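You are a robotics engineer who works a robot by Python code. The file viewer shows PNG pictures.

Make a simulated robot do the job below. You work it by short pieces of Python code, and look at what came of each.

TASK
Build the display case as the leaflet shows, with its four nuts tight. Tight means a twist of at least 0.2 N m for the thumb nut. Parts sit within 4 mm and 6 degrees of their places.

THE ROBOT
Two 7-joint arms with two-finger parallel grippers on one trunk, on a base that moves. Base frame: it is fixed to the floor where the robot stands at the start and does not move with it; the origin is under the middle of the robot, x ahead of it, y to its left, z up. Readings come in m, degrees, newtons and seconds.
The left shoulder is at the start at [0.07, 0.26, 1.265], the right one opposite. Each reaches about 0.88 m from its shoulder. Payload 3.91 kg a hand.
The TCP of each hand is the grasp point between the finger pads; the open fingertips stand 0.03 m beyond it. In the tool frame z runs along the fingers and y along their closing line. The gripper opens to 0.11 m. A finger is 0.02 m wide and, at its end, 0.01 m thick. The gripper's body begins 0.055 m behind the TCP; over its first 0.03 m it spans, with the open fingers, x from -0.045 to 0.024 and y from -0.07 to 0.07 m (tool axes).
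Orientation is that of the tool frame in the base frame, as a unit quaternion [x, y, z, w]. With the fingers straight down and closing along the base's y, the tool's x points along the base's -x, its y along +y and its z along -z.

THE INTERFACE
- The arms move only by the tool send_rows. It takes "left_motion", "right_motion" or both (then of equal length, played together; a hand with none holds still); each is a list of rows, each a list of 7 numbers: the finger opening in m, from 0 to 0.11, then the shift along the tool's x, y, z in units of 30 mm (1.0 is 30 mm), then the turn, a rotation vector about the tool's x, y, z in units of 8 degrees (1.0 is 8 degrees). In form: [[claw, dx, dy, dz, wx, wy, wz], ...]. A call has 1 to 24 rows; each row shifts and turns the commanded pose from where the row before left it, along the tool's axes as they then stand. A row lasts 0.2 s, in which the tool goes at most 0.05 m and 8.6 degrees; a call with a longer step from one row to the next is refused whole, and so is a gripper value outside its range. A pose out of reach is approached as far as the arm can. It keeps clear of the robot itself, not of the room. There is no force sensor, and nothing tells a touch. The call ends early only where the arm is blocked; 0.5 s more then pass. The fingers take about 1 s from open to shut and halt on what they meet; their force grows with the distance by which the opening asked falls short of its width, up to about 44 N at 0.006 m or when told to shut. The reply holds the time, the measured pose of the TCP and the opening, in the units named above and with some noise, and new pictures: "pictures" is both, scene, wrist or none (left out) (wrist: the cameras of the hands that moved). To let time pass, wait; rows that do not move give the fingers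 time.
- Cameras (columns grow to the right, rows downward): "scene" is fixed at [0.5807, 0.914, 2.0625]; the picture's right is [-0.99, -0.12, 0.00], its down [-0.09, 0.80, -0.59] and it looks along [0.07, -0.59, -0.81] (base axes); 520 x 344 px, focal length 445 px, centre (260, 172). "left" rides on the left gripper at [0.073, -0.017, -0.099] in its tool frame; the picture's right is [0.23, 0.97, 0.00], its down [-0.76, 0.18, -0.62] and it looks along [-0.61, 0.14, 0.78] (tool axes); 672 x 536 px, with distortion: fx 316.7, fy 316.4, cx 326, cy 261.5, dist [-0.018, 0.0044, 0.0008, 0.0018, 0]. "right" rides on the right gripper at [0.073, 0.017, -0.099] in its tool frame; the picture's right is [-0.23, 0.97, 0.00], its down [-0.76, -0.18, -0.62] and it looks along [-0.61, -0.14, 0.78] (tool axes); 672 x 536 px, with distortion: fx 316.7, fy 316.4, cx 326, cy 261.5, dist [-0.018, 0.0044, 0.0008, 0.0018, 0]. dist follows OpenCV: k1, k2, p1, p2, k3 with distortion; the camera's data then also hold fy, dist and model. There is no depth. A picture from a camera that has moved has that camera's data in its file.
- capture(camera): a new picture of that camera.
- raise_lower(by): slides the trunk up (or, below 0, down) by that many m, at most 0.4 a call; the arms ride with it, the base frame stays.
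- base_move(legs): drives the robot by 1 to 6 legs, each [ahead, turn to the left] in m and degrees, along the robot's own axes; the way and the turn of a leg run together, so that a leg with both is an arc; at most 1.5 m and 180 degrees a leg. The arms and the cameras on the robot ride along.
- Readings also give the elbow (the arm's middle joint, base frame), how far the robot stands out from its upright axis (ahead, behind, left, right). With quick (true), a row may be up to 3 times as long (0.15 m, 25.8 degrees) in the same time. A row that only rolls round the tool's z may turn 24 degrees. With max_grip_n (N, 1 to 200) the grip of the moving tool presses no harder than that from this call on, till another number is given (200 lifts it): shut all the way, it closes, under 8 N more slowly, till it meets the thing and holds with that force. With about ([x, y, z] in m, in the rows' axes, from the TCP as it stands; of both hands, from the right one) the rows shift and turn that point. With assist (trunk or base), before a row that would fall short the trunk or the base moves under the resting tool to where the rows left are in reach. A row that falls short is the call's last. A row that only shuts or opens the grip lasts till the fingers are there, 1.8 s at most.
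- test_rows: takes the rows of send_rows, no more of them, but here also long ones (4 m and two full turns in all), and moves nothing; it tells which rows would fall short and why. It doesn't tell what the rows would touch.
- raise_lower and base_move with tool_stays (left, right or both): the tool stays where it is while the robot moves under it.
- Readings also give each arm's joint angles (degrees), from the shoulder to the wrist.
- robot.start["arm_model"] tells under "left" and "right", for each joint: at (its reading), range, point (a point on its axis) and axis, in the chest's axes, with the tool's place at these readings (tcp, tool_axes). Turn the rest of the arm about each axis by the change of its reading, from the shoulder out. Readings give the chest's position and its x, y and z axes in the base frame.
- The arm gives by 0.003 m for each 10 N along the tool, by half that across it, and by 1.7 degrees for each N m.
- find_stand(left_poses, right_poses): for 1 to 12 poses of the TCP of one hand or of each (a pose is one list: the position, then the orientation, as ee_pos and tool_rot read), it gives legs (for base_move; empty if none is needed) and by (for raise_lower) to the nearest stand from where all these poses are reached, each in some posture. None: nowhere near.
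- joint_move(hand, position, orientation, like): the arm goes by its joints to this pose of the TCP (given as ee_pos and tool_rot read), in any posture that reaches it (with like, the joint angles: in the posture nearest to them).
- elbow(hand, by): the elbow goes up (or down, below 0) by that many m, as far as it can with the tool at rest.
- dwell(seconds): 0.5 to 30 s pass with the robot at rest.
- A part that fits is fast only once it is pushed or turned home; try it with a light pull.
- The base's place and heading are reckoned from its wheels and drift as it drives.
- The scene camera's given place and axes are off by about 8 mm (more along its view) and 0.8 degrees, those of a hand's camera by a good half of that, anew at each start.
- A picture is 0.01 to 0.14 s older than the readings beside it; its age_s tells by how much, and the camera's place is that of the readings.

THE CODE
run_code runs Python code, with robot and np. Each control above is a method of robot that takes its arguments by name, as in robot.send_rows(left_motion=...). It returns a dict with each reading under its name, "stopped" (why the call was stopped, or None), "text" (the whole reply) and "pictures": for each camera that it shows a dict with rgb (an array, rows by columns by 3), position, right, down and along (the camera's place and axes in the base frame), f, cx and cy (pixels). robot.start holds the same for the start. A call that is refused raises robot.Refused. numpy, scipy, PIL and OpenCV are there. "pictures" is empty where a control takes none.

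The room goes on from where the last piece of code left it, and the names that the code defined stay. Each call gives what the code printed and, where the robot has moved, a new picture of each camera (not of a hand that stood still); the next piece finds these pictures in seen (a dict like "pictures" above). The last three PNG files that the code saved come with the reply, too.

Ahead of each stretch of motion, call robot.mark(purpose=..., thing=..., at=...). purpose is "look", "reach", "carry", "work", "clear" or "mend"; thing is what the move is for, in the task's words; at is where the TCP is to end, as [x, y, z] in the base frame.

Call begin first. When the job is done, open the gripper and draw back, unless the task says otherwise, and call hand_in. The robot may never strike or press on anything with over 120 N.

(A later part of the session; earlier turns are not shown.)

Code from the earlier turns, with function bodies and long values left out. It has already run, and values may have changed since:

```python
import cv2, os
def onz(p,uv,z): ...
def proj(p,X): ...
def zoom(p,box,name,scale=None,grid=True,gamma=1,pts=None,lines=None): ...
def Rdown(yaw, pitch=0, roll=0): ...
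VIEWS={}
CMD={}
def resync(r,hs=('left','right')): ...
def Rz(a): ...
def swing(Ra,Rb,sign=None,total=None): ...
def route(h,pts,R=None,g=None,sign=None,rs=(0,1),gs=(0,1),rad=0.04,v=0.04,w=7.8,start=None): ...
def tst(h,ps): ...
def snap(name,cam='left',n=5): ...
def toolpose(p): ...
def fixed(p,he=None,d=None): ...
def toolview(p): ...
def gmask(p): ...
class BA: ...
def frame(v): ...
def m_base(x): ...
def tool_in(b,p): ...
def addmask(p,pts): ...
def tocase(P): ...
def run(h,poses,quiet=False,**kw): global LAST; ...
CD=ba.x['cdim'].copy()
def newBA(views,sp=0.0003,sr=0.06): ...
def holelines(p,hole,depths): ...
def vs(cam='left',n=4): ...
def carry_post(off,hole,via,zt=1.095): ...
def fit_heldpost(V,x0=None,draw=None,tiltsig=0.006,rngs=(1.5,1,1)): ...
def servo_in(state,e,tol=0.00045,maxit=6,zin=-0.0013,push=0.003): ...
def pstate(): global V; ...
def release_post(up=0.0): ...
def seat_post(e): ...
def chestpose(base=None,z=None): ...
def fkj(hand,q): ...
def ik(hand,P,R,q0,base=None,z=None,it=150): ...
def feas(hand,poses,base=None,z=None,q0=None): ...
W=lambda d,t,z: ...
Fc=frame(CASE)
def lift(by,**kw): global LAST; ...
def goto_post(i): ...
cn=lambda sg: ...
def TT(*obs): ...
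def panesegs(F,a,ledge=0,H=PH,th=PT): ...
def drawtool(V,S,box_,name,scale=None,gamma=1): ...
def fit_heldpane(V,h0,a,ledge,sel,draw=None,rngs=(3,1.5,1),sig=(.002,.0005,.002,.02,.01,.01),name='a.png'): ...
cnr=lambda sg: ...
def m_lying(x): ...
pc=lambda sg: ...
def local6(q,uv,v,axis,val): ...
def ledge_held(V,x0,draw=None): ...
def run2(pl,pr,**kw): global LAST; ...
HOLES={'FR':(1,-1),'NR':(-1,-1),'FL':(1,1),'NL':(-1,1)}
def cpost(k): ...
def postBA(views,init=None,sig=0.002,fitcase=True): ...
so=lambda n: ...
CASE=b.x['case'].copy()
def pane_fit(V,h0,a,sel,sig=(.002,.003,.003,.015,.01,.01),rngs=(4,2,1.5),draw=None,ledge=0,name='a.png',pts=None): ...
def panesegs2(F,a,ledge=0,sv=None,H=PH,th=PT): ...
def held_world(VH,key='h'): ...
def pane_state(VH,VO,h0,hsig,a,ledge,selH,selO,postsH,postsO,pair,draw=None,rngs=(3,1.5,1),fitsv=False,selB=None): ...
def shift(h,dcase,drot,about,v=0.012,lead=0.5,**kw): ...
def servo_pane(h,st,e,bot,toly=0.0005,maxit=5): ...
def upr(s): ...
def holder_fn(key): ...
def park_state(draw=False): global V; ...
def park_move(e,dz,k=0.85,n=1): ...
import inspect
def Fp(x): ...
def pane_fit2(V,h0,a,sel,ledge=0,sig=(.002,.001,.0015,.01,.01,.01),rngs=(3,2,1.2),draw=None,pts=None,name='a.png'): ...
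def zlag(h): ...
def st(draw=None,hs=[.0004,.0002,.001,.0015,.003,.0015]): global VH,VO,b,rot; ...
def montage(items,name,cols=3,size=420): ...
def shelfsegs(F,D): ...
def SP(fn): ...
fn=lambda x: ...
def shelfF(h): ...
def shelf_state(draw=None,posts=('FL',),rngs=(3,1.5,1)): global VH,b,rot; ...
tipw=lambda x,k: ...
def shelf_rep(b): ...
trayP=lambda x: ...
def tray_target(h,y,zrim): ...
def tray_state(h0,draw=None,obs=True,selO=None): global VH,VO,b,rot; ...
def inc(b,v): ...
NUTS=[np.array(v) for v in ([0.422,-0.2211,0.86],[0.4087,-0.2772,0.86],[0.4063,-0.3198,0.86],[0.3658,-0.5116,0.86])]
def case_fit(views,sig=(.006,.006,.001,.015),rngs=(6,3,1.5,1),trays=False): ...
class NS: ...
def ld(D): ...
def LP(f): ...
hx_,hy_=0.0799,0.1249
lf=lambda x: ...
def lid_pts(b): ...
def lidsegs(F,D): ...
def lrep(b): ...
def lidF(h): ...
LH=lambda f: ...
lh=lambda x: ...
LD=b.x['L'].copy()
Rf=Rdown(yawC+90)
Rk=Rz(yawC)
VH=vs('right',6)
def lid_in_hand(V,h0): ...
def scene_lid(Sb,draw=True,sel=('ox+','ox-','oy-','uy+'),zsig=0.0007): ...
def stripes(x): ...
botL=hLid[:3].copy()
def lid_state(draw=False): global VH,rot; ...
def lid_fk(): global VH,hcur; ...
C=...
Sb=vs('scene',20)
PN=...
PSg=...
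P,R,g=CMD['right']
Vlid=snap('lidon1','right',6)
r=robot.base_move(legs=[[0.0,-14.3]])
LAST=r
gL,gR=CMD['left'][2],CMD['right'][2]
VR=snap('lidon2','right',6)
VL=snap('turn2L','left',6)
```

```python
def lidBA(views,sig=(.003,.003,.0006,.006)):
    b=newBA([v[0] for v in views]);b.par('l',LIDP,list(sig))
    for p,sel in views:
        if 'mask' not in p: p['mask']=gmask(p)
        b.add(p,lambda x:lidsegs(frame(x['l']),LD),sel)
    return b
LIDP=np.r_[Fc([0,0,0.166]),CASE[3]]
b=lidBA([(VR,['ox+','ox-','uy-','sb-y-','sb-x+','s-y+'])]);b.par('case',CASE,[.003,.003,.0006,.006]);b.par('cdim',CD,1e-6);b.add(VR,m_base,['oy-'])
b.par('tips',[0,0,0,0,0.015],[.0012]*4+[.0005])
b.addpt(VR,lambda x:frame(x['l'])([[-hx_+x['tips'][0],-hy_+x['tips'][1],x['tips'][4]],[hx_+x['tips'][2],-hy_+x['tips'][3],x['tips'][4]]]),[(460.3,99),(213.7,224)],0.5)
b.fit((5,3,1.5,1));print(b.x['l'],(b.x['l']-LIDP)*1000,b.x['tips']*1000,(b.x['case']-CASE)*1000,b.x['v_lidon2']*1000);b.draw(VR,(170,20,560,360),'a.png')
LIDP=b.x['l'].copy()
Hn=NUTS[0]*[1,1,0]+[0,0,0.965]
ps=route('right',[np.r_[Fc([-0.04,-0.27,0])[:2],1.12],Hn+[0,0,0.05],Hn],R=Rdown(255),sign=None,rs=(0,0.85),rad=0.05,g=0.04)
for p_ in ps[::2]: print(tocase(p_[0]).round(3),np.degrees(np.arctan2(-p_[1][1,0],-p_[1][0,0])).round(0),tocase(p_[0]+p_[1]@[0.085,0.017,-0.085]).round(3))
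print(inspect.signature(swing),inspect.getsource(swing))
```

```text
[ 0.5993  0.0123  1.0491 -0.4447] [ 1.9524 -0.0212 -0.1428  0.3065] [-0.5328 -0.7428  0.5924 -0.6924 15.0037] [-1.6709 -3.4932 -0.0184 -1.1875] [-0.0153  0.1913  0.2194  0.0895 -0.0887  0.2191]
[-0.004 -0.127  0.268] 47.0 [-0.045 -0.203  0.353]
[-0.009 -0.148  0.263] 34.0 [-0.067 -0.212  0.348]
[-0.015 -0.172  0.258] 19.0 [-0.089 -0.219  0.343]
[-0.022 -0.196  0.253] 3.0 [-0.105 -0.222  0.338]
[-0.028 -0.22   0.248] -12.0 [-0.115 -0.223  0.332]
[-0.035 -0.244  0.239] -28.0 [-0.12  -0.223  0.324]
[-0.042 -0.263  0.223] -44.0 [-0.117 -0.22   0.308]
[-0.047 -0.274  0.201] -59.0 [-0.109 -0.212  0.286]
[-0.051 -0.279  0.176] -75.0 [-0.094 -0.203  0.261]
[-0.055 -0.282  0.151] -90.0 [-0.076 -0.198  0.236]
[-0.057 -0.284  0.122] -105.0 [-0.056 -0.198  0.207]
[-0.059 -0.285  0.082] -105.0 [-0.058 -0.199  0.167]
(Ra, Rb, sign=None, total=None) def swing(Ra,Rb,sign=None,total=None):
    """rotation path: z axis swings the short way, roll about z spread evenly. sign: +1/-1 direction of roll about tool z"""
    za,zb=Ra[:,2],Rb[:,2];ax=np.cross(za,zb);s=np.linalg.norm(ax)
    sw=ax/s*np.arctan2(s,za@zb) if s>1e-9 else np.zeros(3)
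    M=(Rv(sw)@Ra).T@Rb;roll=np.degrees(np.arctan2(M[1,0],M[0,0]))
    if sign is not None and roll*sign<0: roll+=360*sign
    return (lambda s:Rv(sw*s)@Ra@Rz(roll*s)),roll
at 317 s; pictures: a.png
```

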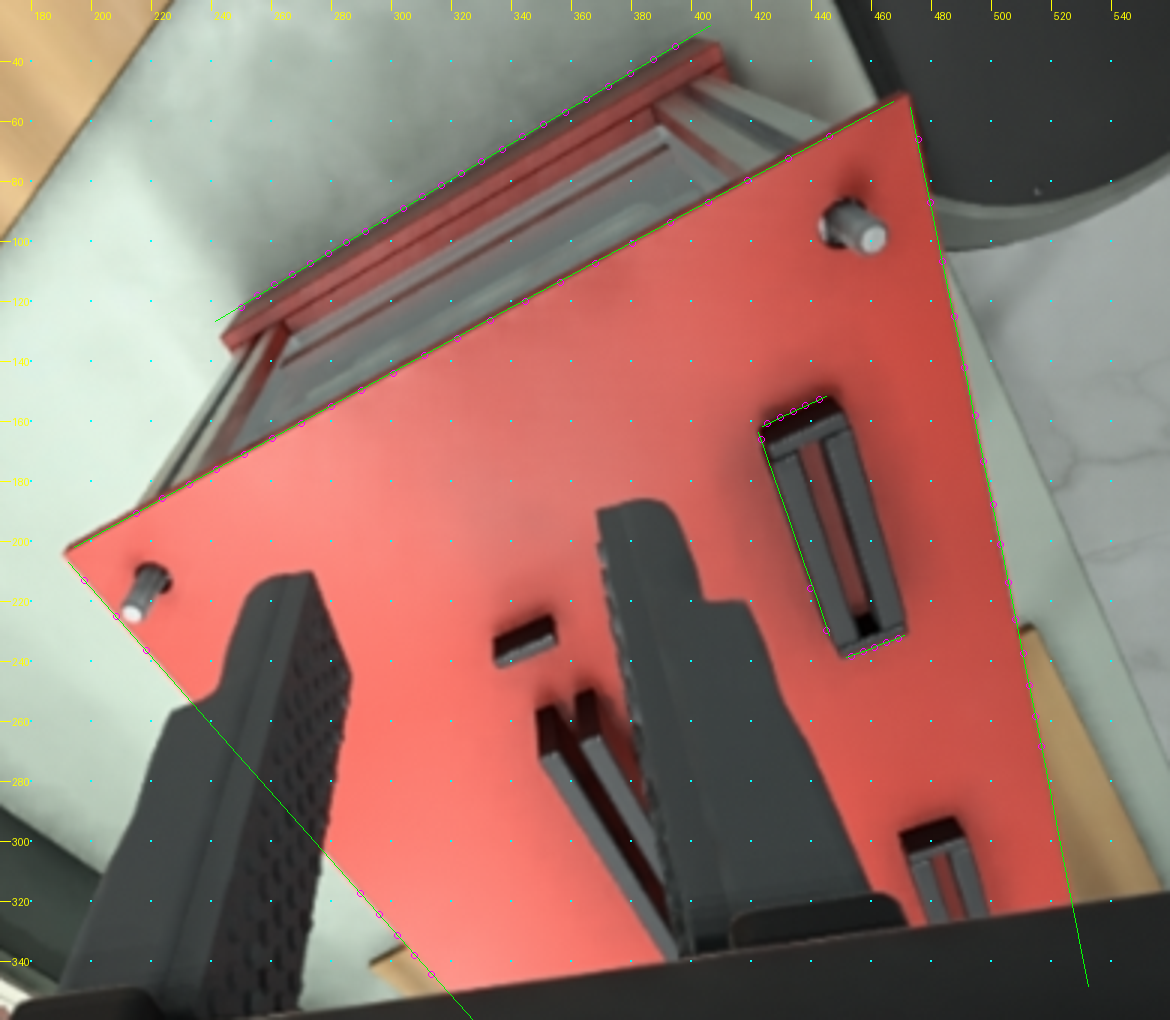

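```python
ps=route('right',[np.r_[Fc([-0.04,-0.28,0])[:2],1.125],Hn+[0,0,0.05],Hn],R=Rdown(255),sign=-1,rs=(0,0.92),rad=0.05,g=0.04,w=8.4)
for p_ in ps[::3]: print(tocase(p_[0]).round(3),np.degrees(np.arctan2(-p_[1][1,0],-p_[1][0,0])).round(0),tocase(p_[0]+p_[1]@[0.1,0.017,-0.085]).round(3))
t=tst('right',ps)
if 'every row' in t:
    run('right',ps)
    V1=snap('nut1','right',8)
    zoom(V1,(200,40,460,340),'a.png',scale=4,gamma=0.6)
```

```text
[-0.003 -0.127  0.268] 53.0 [-0.041 -0.221  0.353]
[-0.011 -0.156  0.263] 74.0 [-0.011 -0.257  0.349]
[-0.019 -0.188  0.258] 98.0 [ 0.023 -0.28   0.343]
[-0.027 -0.22   0.252] 123.0 [ 0.049 -0.287  0.338]
[-0.035 -0.252  0.244] 147.0 [ 0.062 -0.282  0.329]
[-0.044 -0.275  0.221] 171.0 [ 0.057 -0.262  0.307]
[-0.05  -0.282  0.189] -164.0 [ 0.037 -0.229  0.274]
[-0.054 -0.284  0.156] -140.0 [ 0.003 -0.2    0.241]
[-0.057 -0.285  0.122] -116.0 [-0.04  -0.185  0.207]
[-0.059 -0.285  0.082] -105.0 [-0.06  -0.184  0.167]
24 every row is in reach
right t 323.7 pos [0.4207, -0.2202, 0.9646] err mm [-1.3  0.9 -0.4] deg [ 0.02  0.16 -0.11] grip 0.0389 q [97.7, 52.3, -123.3, 127.7, -65.3, -12.1, -109.1] chest z 1.3164 
    cam-cmd [-0.8 -0.3  0.3] [-0.01  0.27 -0.23]
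nut1 cam-cmd [-0.1 -0.4  0.1] [-0.01  0.27 -0.23]
at 324 s; pictures: scene, right, a.png
```

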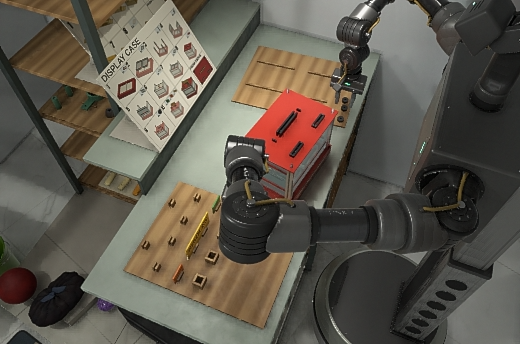

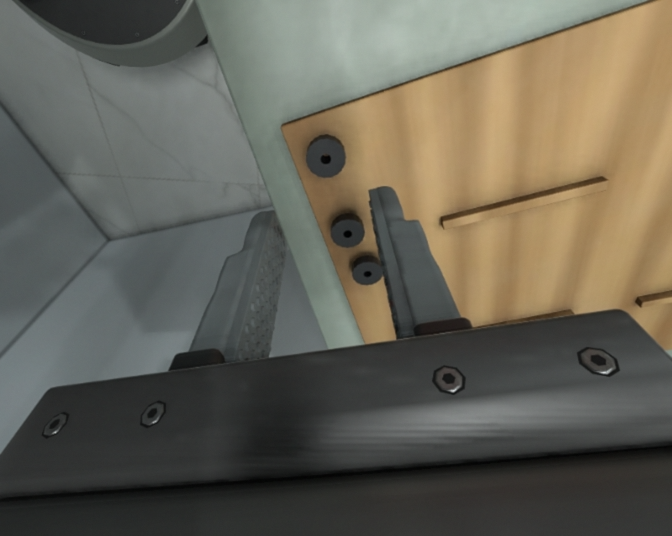

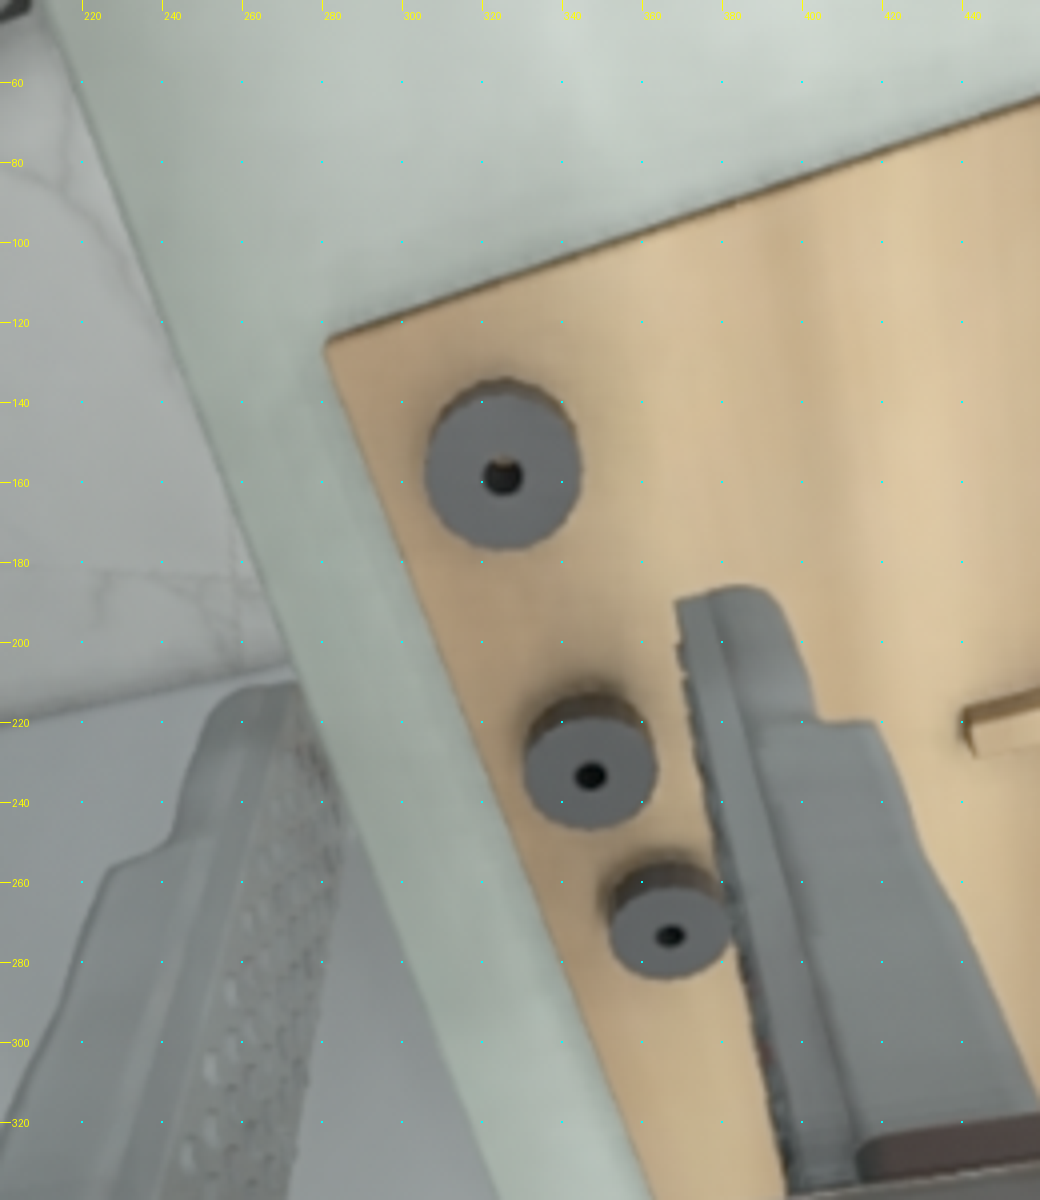

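```python
def blob(p,uv,r=7,thr=0.5):
    """centroid of the dark spot near uv"""
    g=p['rgb'].astype(float).mean(2);u,v=int(round(uv[0])),int(round(uv[1]));a=g[v-r:v+r+1,u-r:u+r+1]
    ring=np.median(np.r_[a[0],a[-1],a[:,0],a[:,-1]]);lo=a.min();w=np.clip((ring-a)/(ring-lo),0,1);w[w<0.25]=0
    yy,xx=np.mgrid[-r:r+1,-r:r+1];return np.array([u+(w*xx).sum()/w.sum(),v+(w*yy).sum()/w.sum()])
def circsegs(F,name,R,z,n=24,mode='edge',span=0.6):
    S=[]
    for k in range(n):
        a=2*np.pi*k/n;c=np.array([np.cos(a),np.sin(a),0]);t=np.array([-np.sin(a),np.cos(a),0]);L=R*np.pi/n*span
        S.append(('%s%d'%(name,k),F(c*R+t*L+[0,0,z]),F(c*R-t*L+[0,0,z]),mode))
    return S
def radial_edges(p,c,r0,r1,angs,pol=None):
    """strongest luminance step along rays from pixel c"""
    from scipy.ndimage import map_coordinates,gaussian_filter1d
    g=p['rgb'].astype(float).mean(2) if p['rgb'].ndim==3 else p['rgb'];out=[]
    for a in angs:
        r=np.arange(r0,r1,0.1);x=c[0]+r*np.cos(a);y=c[1]+r*np.sin(a);v=map_coordinates(g,[y,x],order=3,mode='nearest');dv=gaussian_filter1d(v,5,order=1)
        dv=np.abs(dv) if pol is None else dv*pol;i=dv[5:-5].argmax()+5;out.append((x[i],y[i],dv[i]*10))
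    return np.array(out)
q=fixed(V1)
from scipy.optimize import least_squares
def fit_circle(q,uv,z):
    X=np.array([onz(q,u,z) for u in uv])[:,:2]
    r=least_squares(lambda c:np.linalg.norm(X-c[:2],axis=1)-c[2],np.r_[X.mean(0),0.013],loss='soft_l1',f_scale=0.0002);return r.x,np.sqrt(np.mean(r.fun**2))
E0=radial_edges(V1,(325.3,157.5),15,25,np.radians(np.arange(-10,191,10)),1)
for z in (0.857,0.8595,0.862): print(z,fit_circle(q,E0[:,:2],z))
E0b=radial_edges(V1,(325.3,157.5),15,28,np.radians(np.arange(-150,-29,10)),1)
for z in (0.848,0.850,0.852,0.854): print(z,fit_circle(q,np.vstack([E0b[:,:2]]),z))
for nm,uvs in (('nut1',[(325.3,158),(347.2,233.4),(367,273.4)]),('postturnR',[(377.8,208.3),None,(451.5,173)]),('caseR5',[(369.3,177.5),(404.5,162),(430.5,146.3),(577.5,80.5)]),('shelf1',[(213.7,291),None,(298.5,268.3),(501,223.3)])):
    p=VIEWS[nm];qq=fixed(p)
    for i,uv in enumerate(uvs):
        if uv: c=blob(p,uv,5 if nm!='nut1' else 8);print(nm,i,c.round(1),onz(qq,c,0.8595).round(4))
zoom(V1,(298,126,354,184),'a.png',scale=16,gamma=0.5,pts=np.vstack([E0[:,:2],E0b[:,:2]]))
```

```text
0.857 (array([ 0.4188, -0.2234,  0.0126]), np.float64(9.065496885804714e-05))
0.8595 (array([ 0.4193, -0.2226,  0.0125]), np.float64(8.950538259502583e-05))
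0.862 (array([ 0.4198, -0.2218,  0.0123]), np.float64(8.835583266642895e-05))
0.848 (array([ 0.4187, -0.2236,  0.0126]), np.float64(0.00010601724229334907))
0.85 (array([ 0.4191, -0.2229,  0.0125]), np.float64(0.00010498554777176451))
0.852 (array([ 0.4194, -0.2223,  0.0124]), np.float64(0.00010395393194371037))
0.854 (array([ 0.4198, -0.2217,  0.0123]), np.float64(0.00010292239056573556))
nut1 0 [325.4 159. ] [ 0.4192 -0.2229  0.8595]
nut1 1 [347.3 233.6] [ 0.4068 -0.2798  0.8595]
nut1 2 [367.2 273.5] [ 0.404  -0.3224  0.8595]
postturnR 0 [377.7 208.6] [ 0.4193 -0.2216  0.8595]
postturnR 2 [451.8 173.3] [ 0.4042 -0.3208  0.8595]
caseR5 0 [369.3 178. ] [ 0.4201 -0.2204  0.8595]
caseR5 1 [404.8 162.3] [ 0.4078 -0.2773  0.8595]
caseR5 2 [430.7 146.6] [ 0.4051 -0.3196  0.8595]
caseR5 3 [578.   80.6] [ 0.3642 -0.5133  0.8595]
shelf1 0 [213.9 291.4] [ 0.419  -0.2199  0.8595]
shelf1 2 [298.3 268.6] [ 0.4036 -0.319   0.8595]
shelf1 3 [500.8 223.5] [ 0.363  -0.5128  0.8595]
at 324 s; pictures: a.png
```

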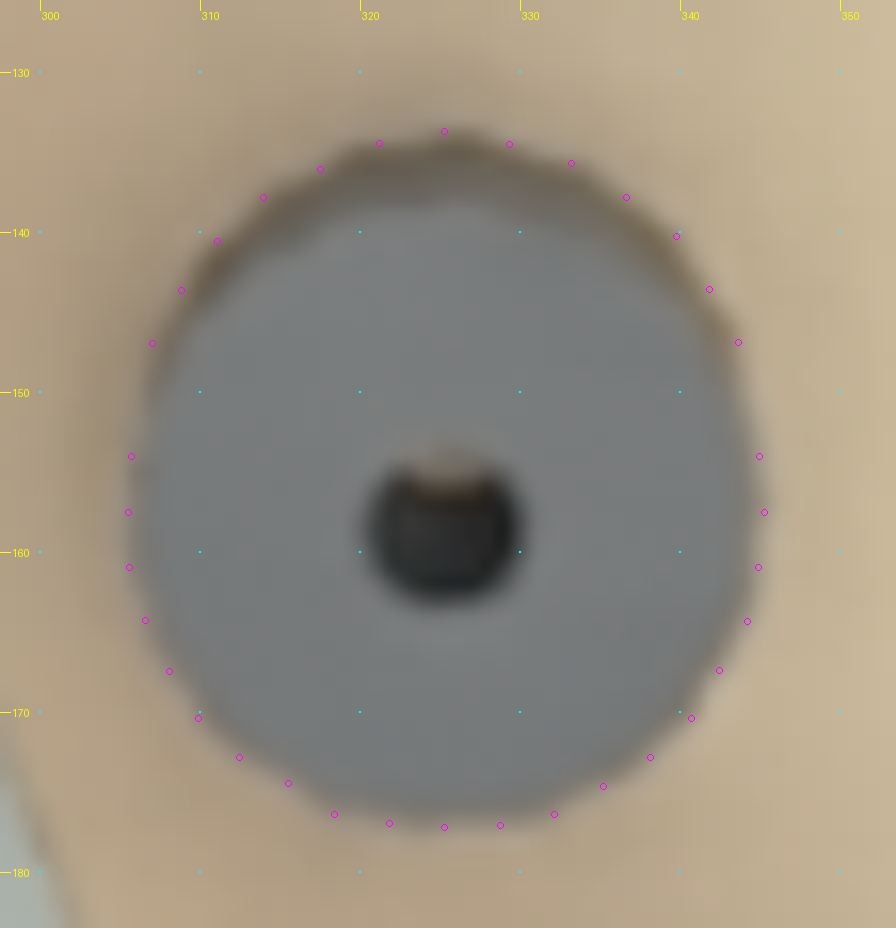

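```python
NR_=0.01245;NH=0.0133;NK=0.0083
N0=np.array([0.4192,-0.2227,0.8455+NH])
Gn=np.r_[N0[:2],0.8455+0.002+0.0315]
Pt,Rt=toolpose(V1);Pc=Gn+(V1['cmd'][0]-Pt);Rcm=V1['cmd'][1]@Rt.T@Rdown(255)
robot.mark(purpose='reach',thing='first thumb nut',at=Gn.tolist())
run('right',route('right',[Pc+[0,0,0.04],Pc+[0,0,0.001]],R=Rcm,rs=(0,0.5),rad=0.02,v=0.02,g=0.036))
V2=snap('nut2','right',8);q=fixed(V2)
c=proj(q,N0)[0];print(c)
zoom(V2,(260,140,400,280),'a.png',scale=7,gamma=0.6,lines=[proj(q,[N0+[NR_*np.cos(a),NR_*np.sin(a),z] for a in np.linspace(0,6.3,40)]) for z in(0,-NK)],pts=[c])
```

```text
right t 325.8 pos [0.4194, -0.2243, 0.8794] err mm [-0.9 -1.3 -0.7] deg [0.29 0.07 0.07] grip 0.0363 q [84.4, 50.9, -124.0, 117.7, -56.1, -20.1, -119.2] chest z 1.3164 
    cam-cmd [-0.7 -2.2 -1.3] [0.13 0.02 0.12]
nut2 cam-cmd [-0.9 -2.3 -1.1] [0.13 0.02 0.12]
[321.712  226.3713]
at 326 s; pictures: scene, right, a.png
```

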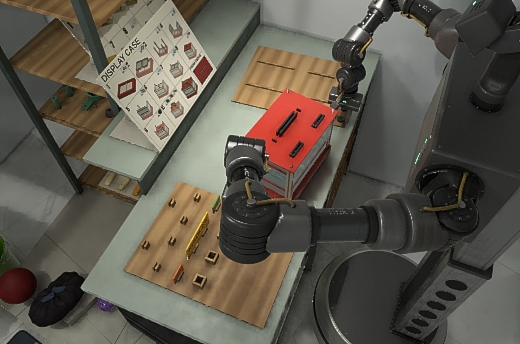

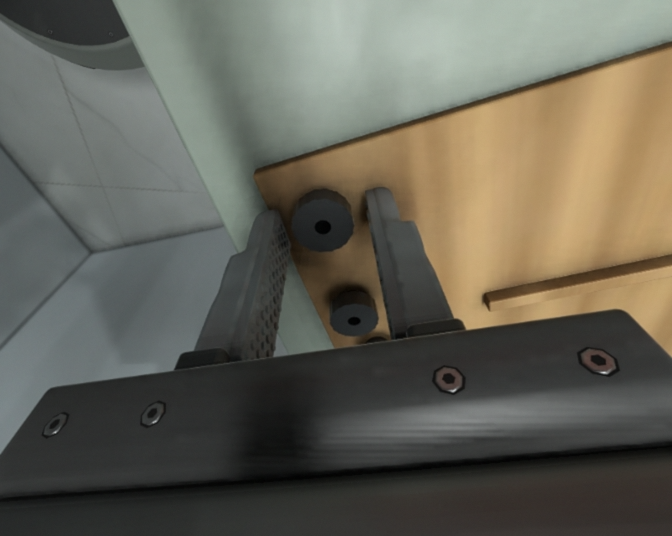

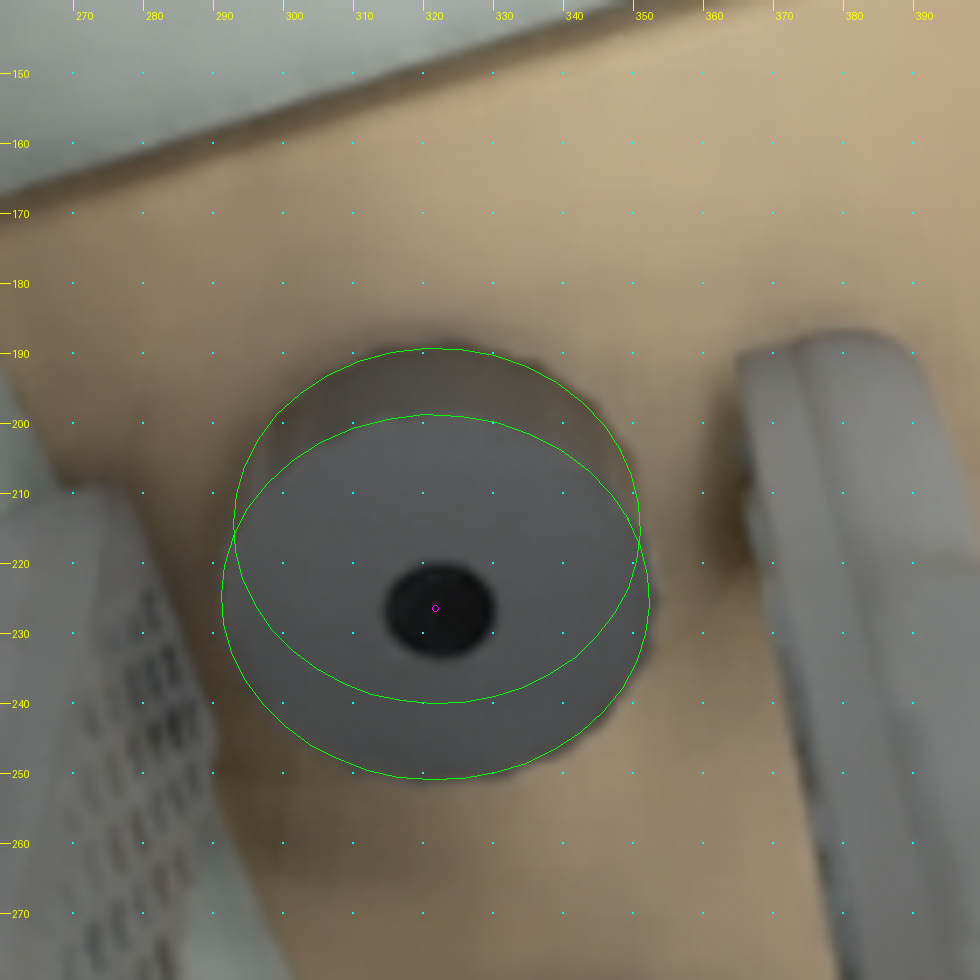

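```python
def nut_hole(V,guess,r=11):
    """centre of the dark hole: ellipse through radial edges"""
    c=np.array(guess,float)
    for it in range(3):
        if it==0: c=blob(V,c,r)
        E=radial_edges(V,c,3.5,11,np.radians(np.arange(0,360,15)),1);el=cv2.fitEllipse(E[:,:2].astype(np.float32));c=np.array(el[0])
    return c,el[1]
def nut_tool(V,guess,zt):
    c,ax=nut_hole(V,guess);q=toolview(V);X=onz(q,c,zt)
    E=radial_edges(V,c,18,36,np.radians(np.arange(30,151,8)),1)
    return X,c,ax
def in_tool_from_world(V,c,z):
    X=onz(fixed(V),c,z);Pt,Rt=toolpose(V);return (X-Pt)@Rt,X
c,ax=nut_hole(V2,(322.5,227));nt,X=in_tool_from_world(V2,c,0.8588);print(c,ax,nt*1000,X)
P,R,g=CMD['right'];P1=P+R@np.array([nt[0],nt[1],0])*0.9
run('right',[(P1,R,0.031),(P1,R,0.0)],max_grip_n=200,quiet=True)
Vg=vs('right',5);c,ax=nut_hole(Vg,(326,230));ntg,X=in_tool_from_world(Vg,c,0.8588);print('closed',c,ntg*1000,LAST['right_grip_width'])
robot.mark(purpose='carry',thing='first thumb nut',at=frame(LIDP)([-hx_,-hy_,0.05]).tolist())
run('right',route('right',[P1+[0,0,0.04]],v=0.02))
V3=snap('nut3','right',8);c3,ax=nut_hole(V3,c);print(c3,ax,onz(toolview(V3),c3,ntg[2])*1000)
zoom(V3,(260,140,400,280),'a.png',scale=7,gamma=0.6,pts=[c3])
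```

```text
[322.4323 226.7545] (13.894834518432617, 16.230764389038086) [ 1.5996 -0.6076 20.2987] [ 0.4194 -0.223   0.8588]
closed [323.2057 231.0604] [-0.1238 -0.6874 19.6943] 0.0226
right t 328.5 pos [0.4185, -0.2223, 0.9183] err mm [-1.6 -0.8 -1.8] deg [0.31 0.23 0.07] grip 0.0226 q [90.0, 52.0, -123.9, 122.7, -60.3, -17.7, -114.8] chest z 1.3168 
    cam-cmd [-2.3 -1.9 -0.7] [ 0.19 -0.01 -0.09]
nut3 cam-cmd [-2.2 -2.3 -0.4] [ 0.19 -0.01 -0.09]
[323.1977 231.0727] (13.5667085647583, 16.27660369873047) [-0.1289 -0.692  19.6943]
at 329 s; pictures: scene, right, a.png
```

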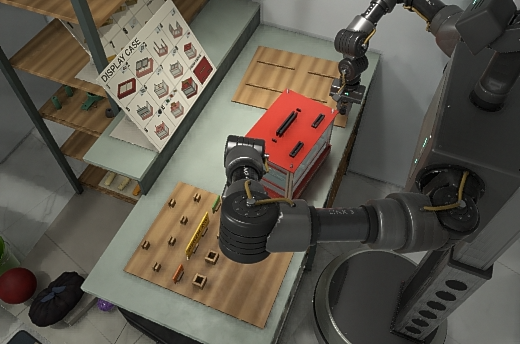

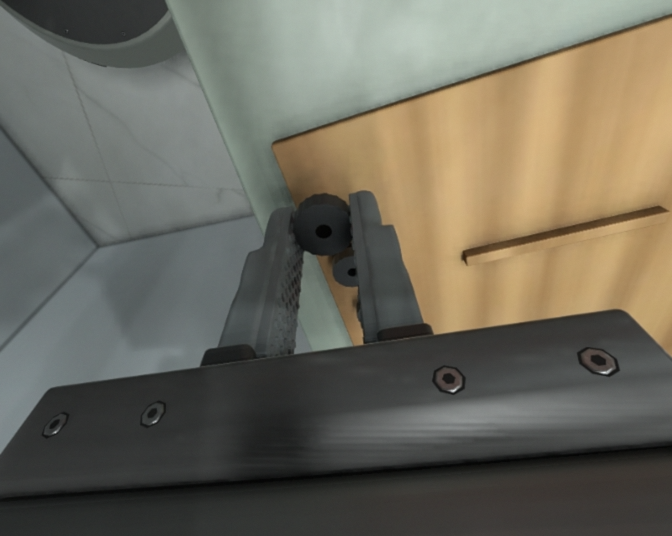

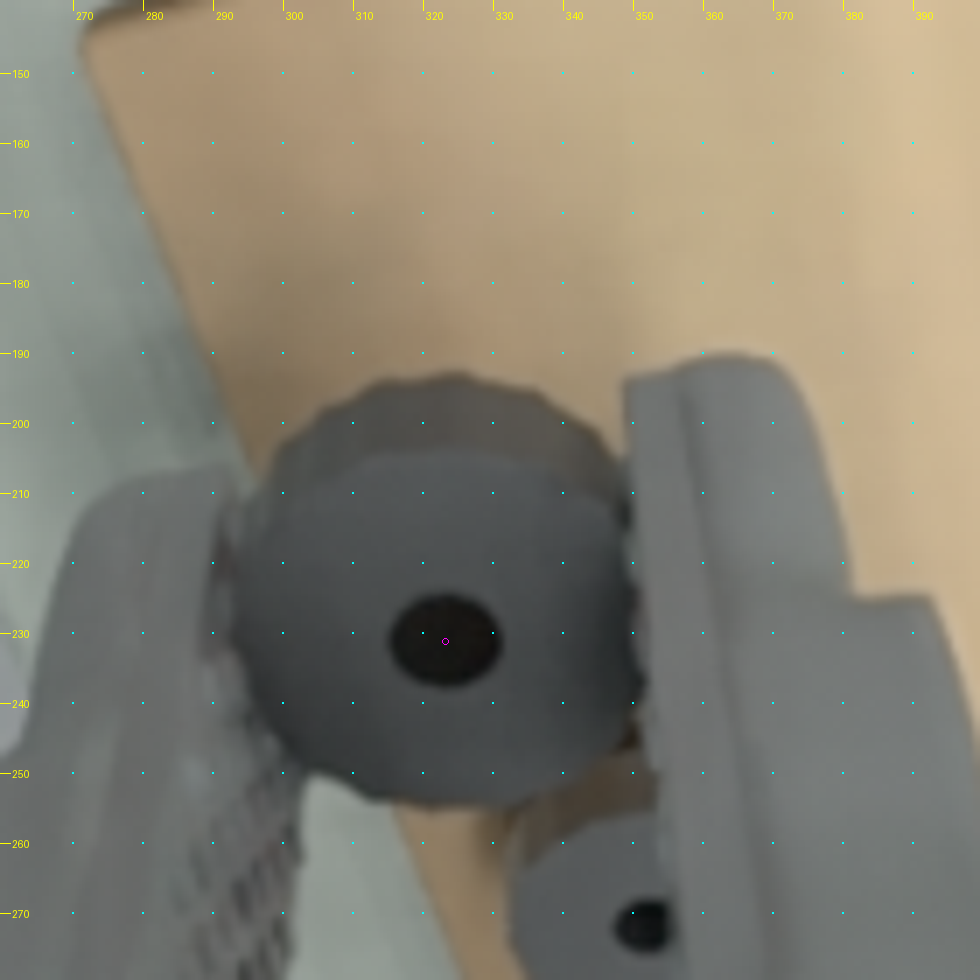

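```python
nT1=ntg.copy()
STUD={'NR':np.array([-hx_-0.0005,-hy_-0.0007,0.015]),'FR':np.array([hx_+0.0006,-hy_-0.0007,0.015]),'FL':np.array([hx_+0.0006,hy_,0.015]),'NL':np.array([-hx_-0.0005,hy_,0.015])}
def q7_yaw(P,want,q0=None):
    q=q0 or LAST['right_joint angles'];yaw=255
    for i in range(3):
        q2,er,mg,j,el=ik('right',P,Rdown(yaw),q,None,None,it=100);yaw+=(q2[6]-want)*(1 if i else 0.9);q=list(q2)
    return yaw,q2
tip=frame(LIDP)(STUD['FR']);Ph=tip+[0,0,0.065]
yw,q2=q7_yaw(Ph,-155);print(yw,q2)
P,R,g=CMD['right']
ps=route('right',[np.r_[P[:2]+(Ph[:2]-P[:2])*0.25,Ph[2]+0.004],Ph],R=Rdown(yw),sign=-1,rs=(0.1,0.95),rad=0.05,v=0.035,w=7.5)
for p_ in ps[::2]: print(tocase(p_[0]).round(3),np.degrees(np.arctan2(-p_[1][1,0],-p_[1][0,0])).round(0),tocase(p_[0]+p_[1]@[0.1,0.017,-0.085]).round(3))
t=tst('right',ps)
```

```text
304.4587538907138 [ 120.2563   20.9315 -127.7809   98.8953  -60.1584   23.9081 -154.6666]
[-0.058 -0.285  0.048] -105.0 [-0.061 -0.183  0.133]
[-0.05  -0.274  0.102] -100.0 [-0.06  -0.173  0.187]
[-0.039 -0.262  0.167] -89.0 [-0.068 -0.165  0.252]
[-0.024 -0.245  0.229] -79.0 [-0.07  -0.155  0.314]
[ 0.016 -0.199  0.249] -68.0 [-0.046 -0.119  0.334]
[ 0.059 -0.149  0.247] -58.0 [-0.016 -0.081  0.332]
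[ 0.081 -0.124  0.246] -56.0 [ 0.003 -0.059  0.331]
13 every row is in reach
at 329 s; pictures: scene
```

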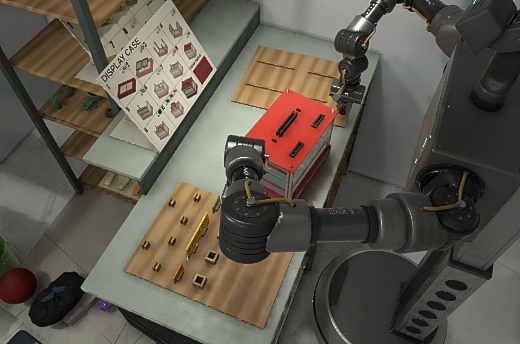

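```python
robot.mark(purpose='carry',thing='first thumb nut',at=(tip+[0,0,0.033]).tolist())
ps=route('right',[np.r_[P[:2]+(Ph[:2]-P[:2])*0.1,Ph[2]+0.004],Ph],R=Rdown(yw),sign=-1,rs=(0.15,0.95),rad=0.06,v=0.035,w=7.5)
run('right',ps)
V4=snap('nut4','right',8);q=fixed(V4)
zoom(V4,(0,0,672,400),'a.png',scale=2,gamma=0.8)
zoom(V4,(280,140,380,260),'b.png',scale=9,gamma=0.7,pts=proj(q,[tip,tip-[0,0,0.015]]))
```

```text
right t 331.7 pos [0.6165, -0.1371, 1.1286] err mm [-1.5 -1.4 -0.5] deg [ 0.46 -0.11  0.  ] grip 0.0226 q [115.4, 24.2, -118.3, 97.8, -69.4, 20.7, -158.3] chest z 1.3159 
    cam-cmd [-3.7  0.3 -0.3] [ 0.39  0.07 -0.08]
nut4 cam-cmd [-3.5 -0.4  0.2] [ 0.39  0.07 -0.08]
at 332 s; pictures: scene, right, a.png, b.png
```

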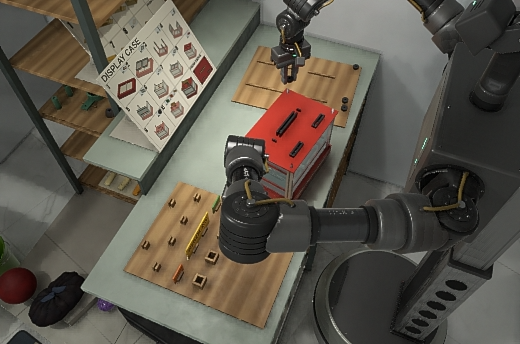

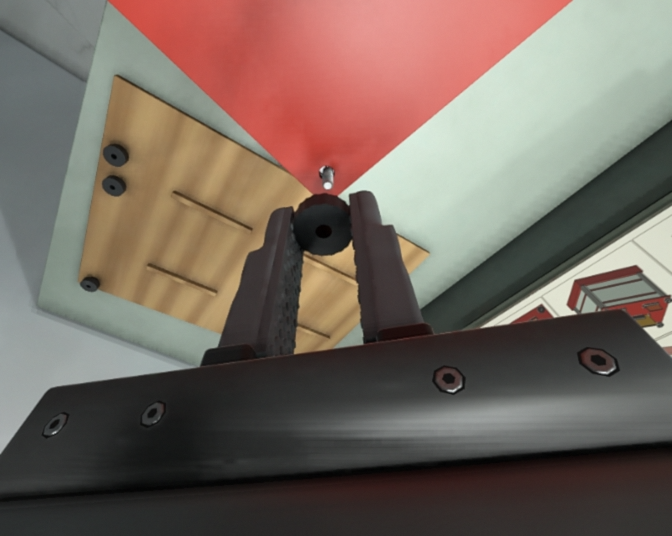

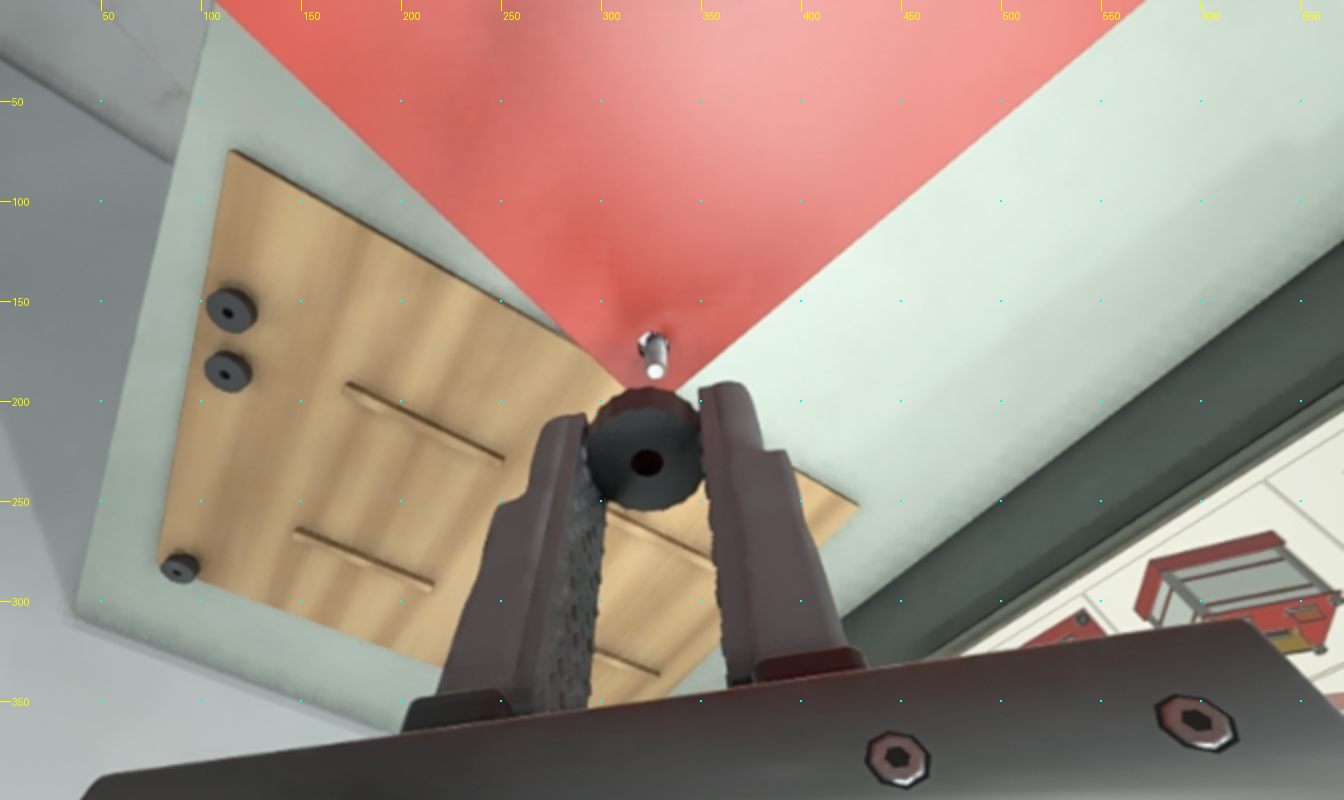

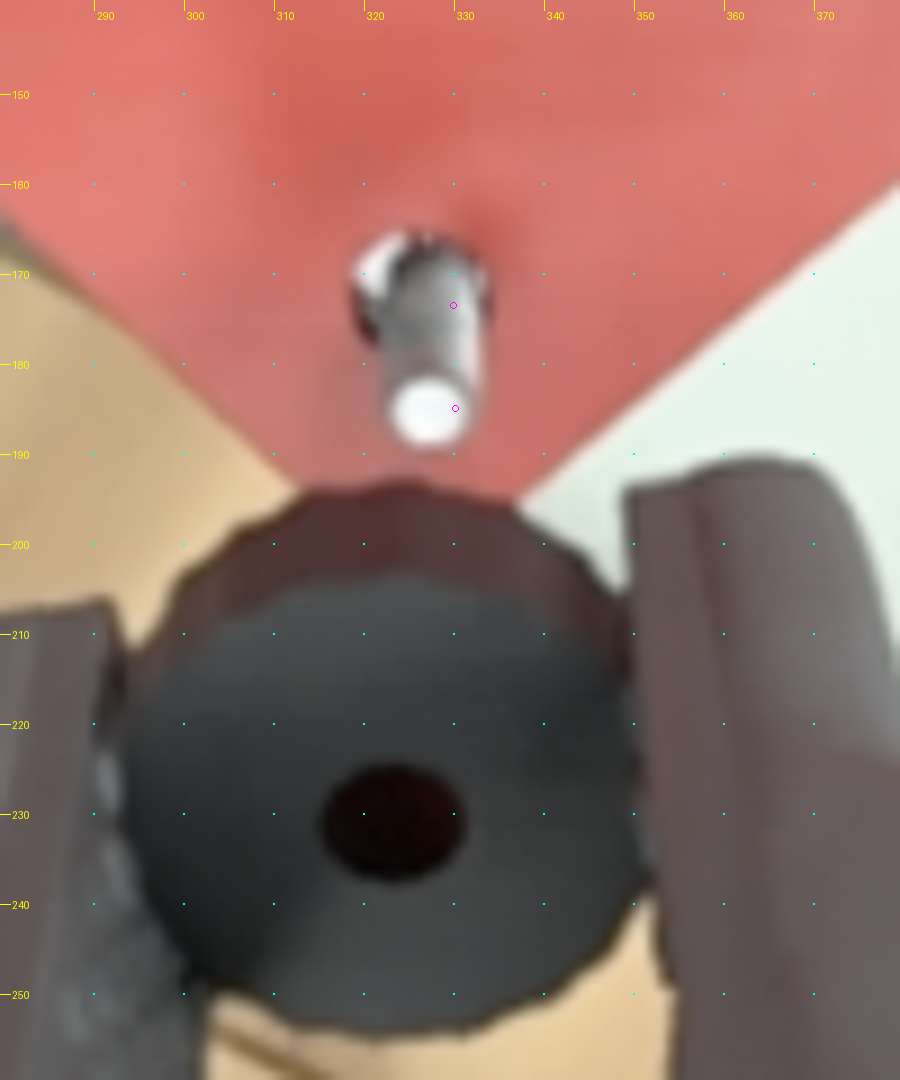

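```python
def bright_blob(p,uv,r=6):
    g=p['rgb'].astype(float).mean(2);c=np.array(uv,float)
    for it in range(2):
        E=radial_edges(p,c,1.5,r+1.5,np.radians(np.arange(0,360,20)),-1);el=cv2.fitEllipse(E[:,:2].astype(np.float32));c=np.array(el[0])
    return c,el[1]
def lid_sel(V,extra=True):
    q=fixed(V);C=Rz(-np.degrees(LIDP[3]))@(q['position']-LIDP[:3]);d_=ld(LD);sel=[]
    for n,v,lim in (('x+',C[0],d_.lx),('x-',-C[0],d_.lx),('y+',C[1],d_.ly),('y-',-C[1],d_.ly)):
        sel.append(('u' if v>lim else 'o')+n)
    if extra:
        for s_,h_ in ((1,'+'),(-1,'-')):
            for n,v,lim in (('x+',C[0]-d_.sx,d_.so),('x-',d_.sx-C[0],d_.so),('y+',C[1]-s_*d_.sy,d_.sl),('y-',s_*d_.sy-C[1],d_.sl)):
                sel.append(('sb' if v>lim else 's')+h_+n)
    return sel
LT=0.005
def lidfit(V,draw=None,rngs=(5,2.5,1.2),extra=True):
    V['mask']=gmask(V);addmask(V,[[0.016*np.cos(a),0.016*np.sin(a),z] for a in np.linspace(0,6.3,16) for z in(0.017,0.034)])
    b=BA();b.view(V,1e-6,0.08);b.par('l',LIDP,[.004,.004,.0007,.004])
    b.add(V,lambda x:lidsegs(frame(x['l']),LD),lid_sel(V,extra));b.fit(rngs)
    if draw: b.draw(V,draw,'a.png')
    return b
def nut_state(k,nt,draw=None,V=None,quiet=False):
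    global VH,b
    VH=V or vs('right',5);b=lidfit(VH,draw);Pt,Rt=tool_in(b,VH)
    F=frame(b.x['l']);nb=Pt+Rt@(nt+[0,0,NH]);e=Rk.T@(nb-F(STUD[k]));tilt=np.degrees(Rk.T@np.cross([0,0,-1],Rt[:,2]))
    if not quiet: print('nut bottom - tip',(e*1000).round(2),'tilt',tilt[:2].round(2),'dl',((b.x['l']-LIDP)*1000).round(1),'lag',round(zlag('right')*1000,1),[(len(d),round(float(np.sqrt(np.mean(d**2))),2)) for d in b.res(b.x,True)])
    return e,tilt
def stud_update(k,V,guess=None):
    b=lidfit(V);q=b.posed(V);F=frame(b.x['l']);g0=proj(q,F(STUD[k]))[0] if guess is None else guess
    c,ax=bright_blob(V,g0);X=onz(q,c,b.x['l'][2]+0.015);s=Rz(-np.degrees(b.x['l'][3]))@(X-b.x['l'][:3]);print('tip px',c.round(1),np.round(ax,1),'stud',k,(s*1000).round(2),'was',(STUD[k]*1000).round(2));return s,c
STUD['FR'],c=stud_update('FR',V4,(327.1,185.2))
e,tilt=nut_state('FR',nT1,draw=(80,0,600,260),V=V4)
botN=nT1+[0,0,NH]
shift('right',[-e[0],-e[1],0.0025-e[2]],[-tilt[0]*.8,-tilt[1]*.8,0],botN,v=0.010,lead=0.5)
e,tilt=nut_state('FR',nT1,draw=(0,0,672,300))
```

```text
tip px [327.2 185.3] [6.9 7.6] stud FR [  80.9  -124.46   15.  ] was [  80.5 -125.6   15. ]
nut bottom - tip [-1.6  -0.82 31.62] tilt [0.32 0.23] dl [-2.1 -1.6  0.  -0.6] lag 0.4 [(26, 0.15)]
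right t 333.0 pos [0.6175, -0.1353, 1.0975] err mm [-2.3  0.2 -2.4] deg [0.31 0.05 0.  ] grip 0.0226 q [112.1, 23.8, -119.2, 97.6, -67.8, 17.3, -157.9] chest z 1.3159 
    cam-cmd [-2.3 -0.2 -2.2] [ 0.31  0.06 -0.26]
nut bottom - tip [-1.06 -0.95  0.57] tilt [-0.    0.01] dl [-0.3 -0.7  0.  -1.1] lag 2.3 [(13, 0.09)]
at 333 s; pictures: scene, right, a.png
```

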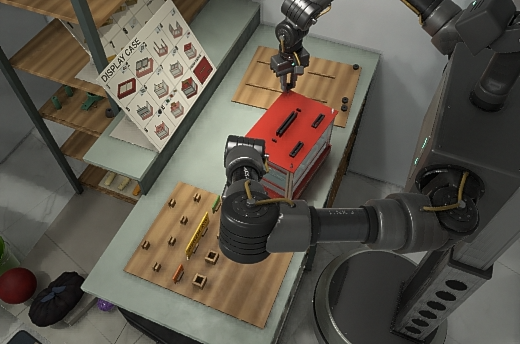

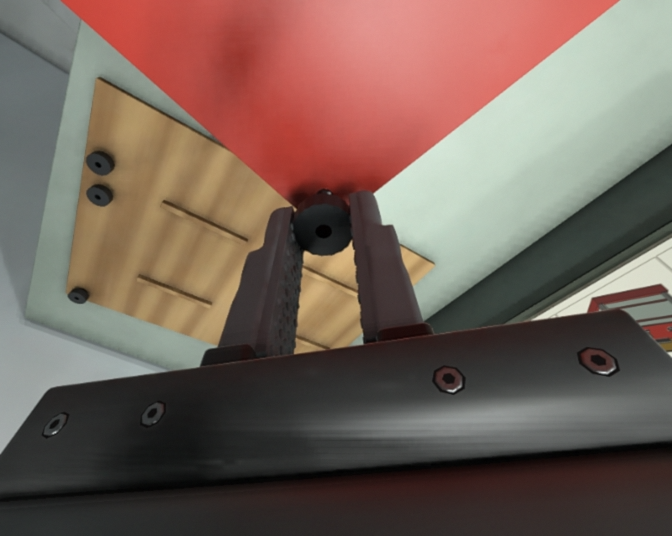

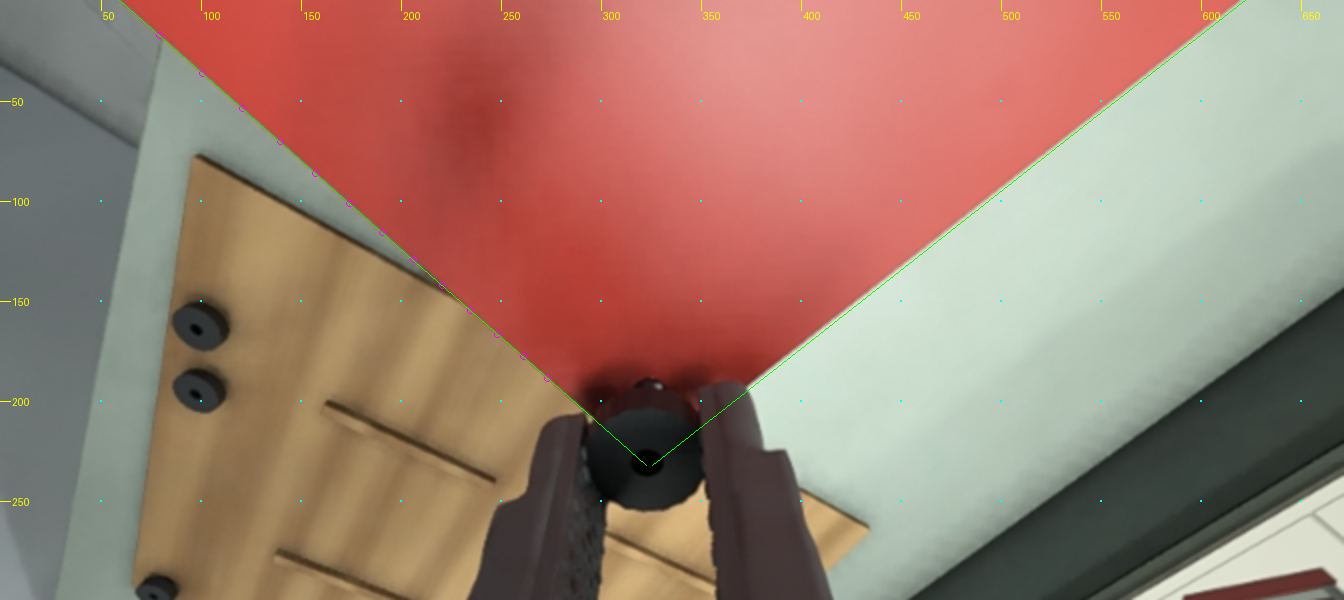

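```python
LIDP=lidfit(V4).x['l'].copy()
def lidfit(V,draw=None,rngs=(7,4,2,1.2),extra=True):
    V['mask']=gmask(V);addmask(V,[[0.016*np.cos(a),0.016*np.sin(a),z] for a in np.linspace(0,6.3,16) for z in(0.017,0.034)])
    b=BA();b.view(V,1e-6,0.08);b.par('l',LIDP,[.004,.004,.0007,.004])
    b.add(V,lambda x:lidsegs(frame(x['l']),LD),lid_sel(V,extra));b.fit(rngs)
    if draw: b.draw(V,draw,'a.png')
    return b
e,tilt=nut_state('FR',nT1,draw=(0,0,672,300),V=VH)
zoom(VH,(280,160,380,260),'b.png',scale=9,gamma=0.6)
```

```text
nut bottom - tip [ 0.18 -0.91  0.59] tilt [-0.    0.01] dl [ 0.7  1.4 -0.  -0.8] lag 2.3 [(14, 0.11)]
at 333 s; pictures: a.png, b.png
```

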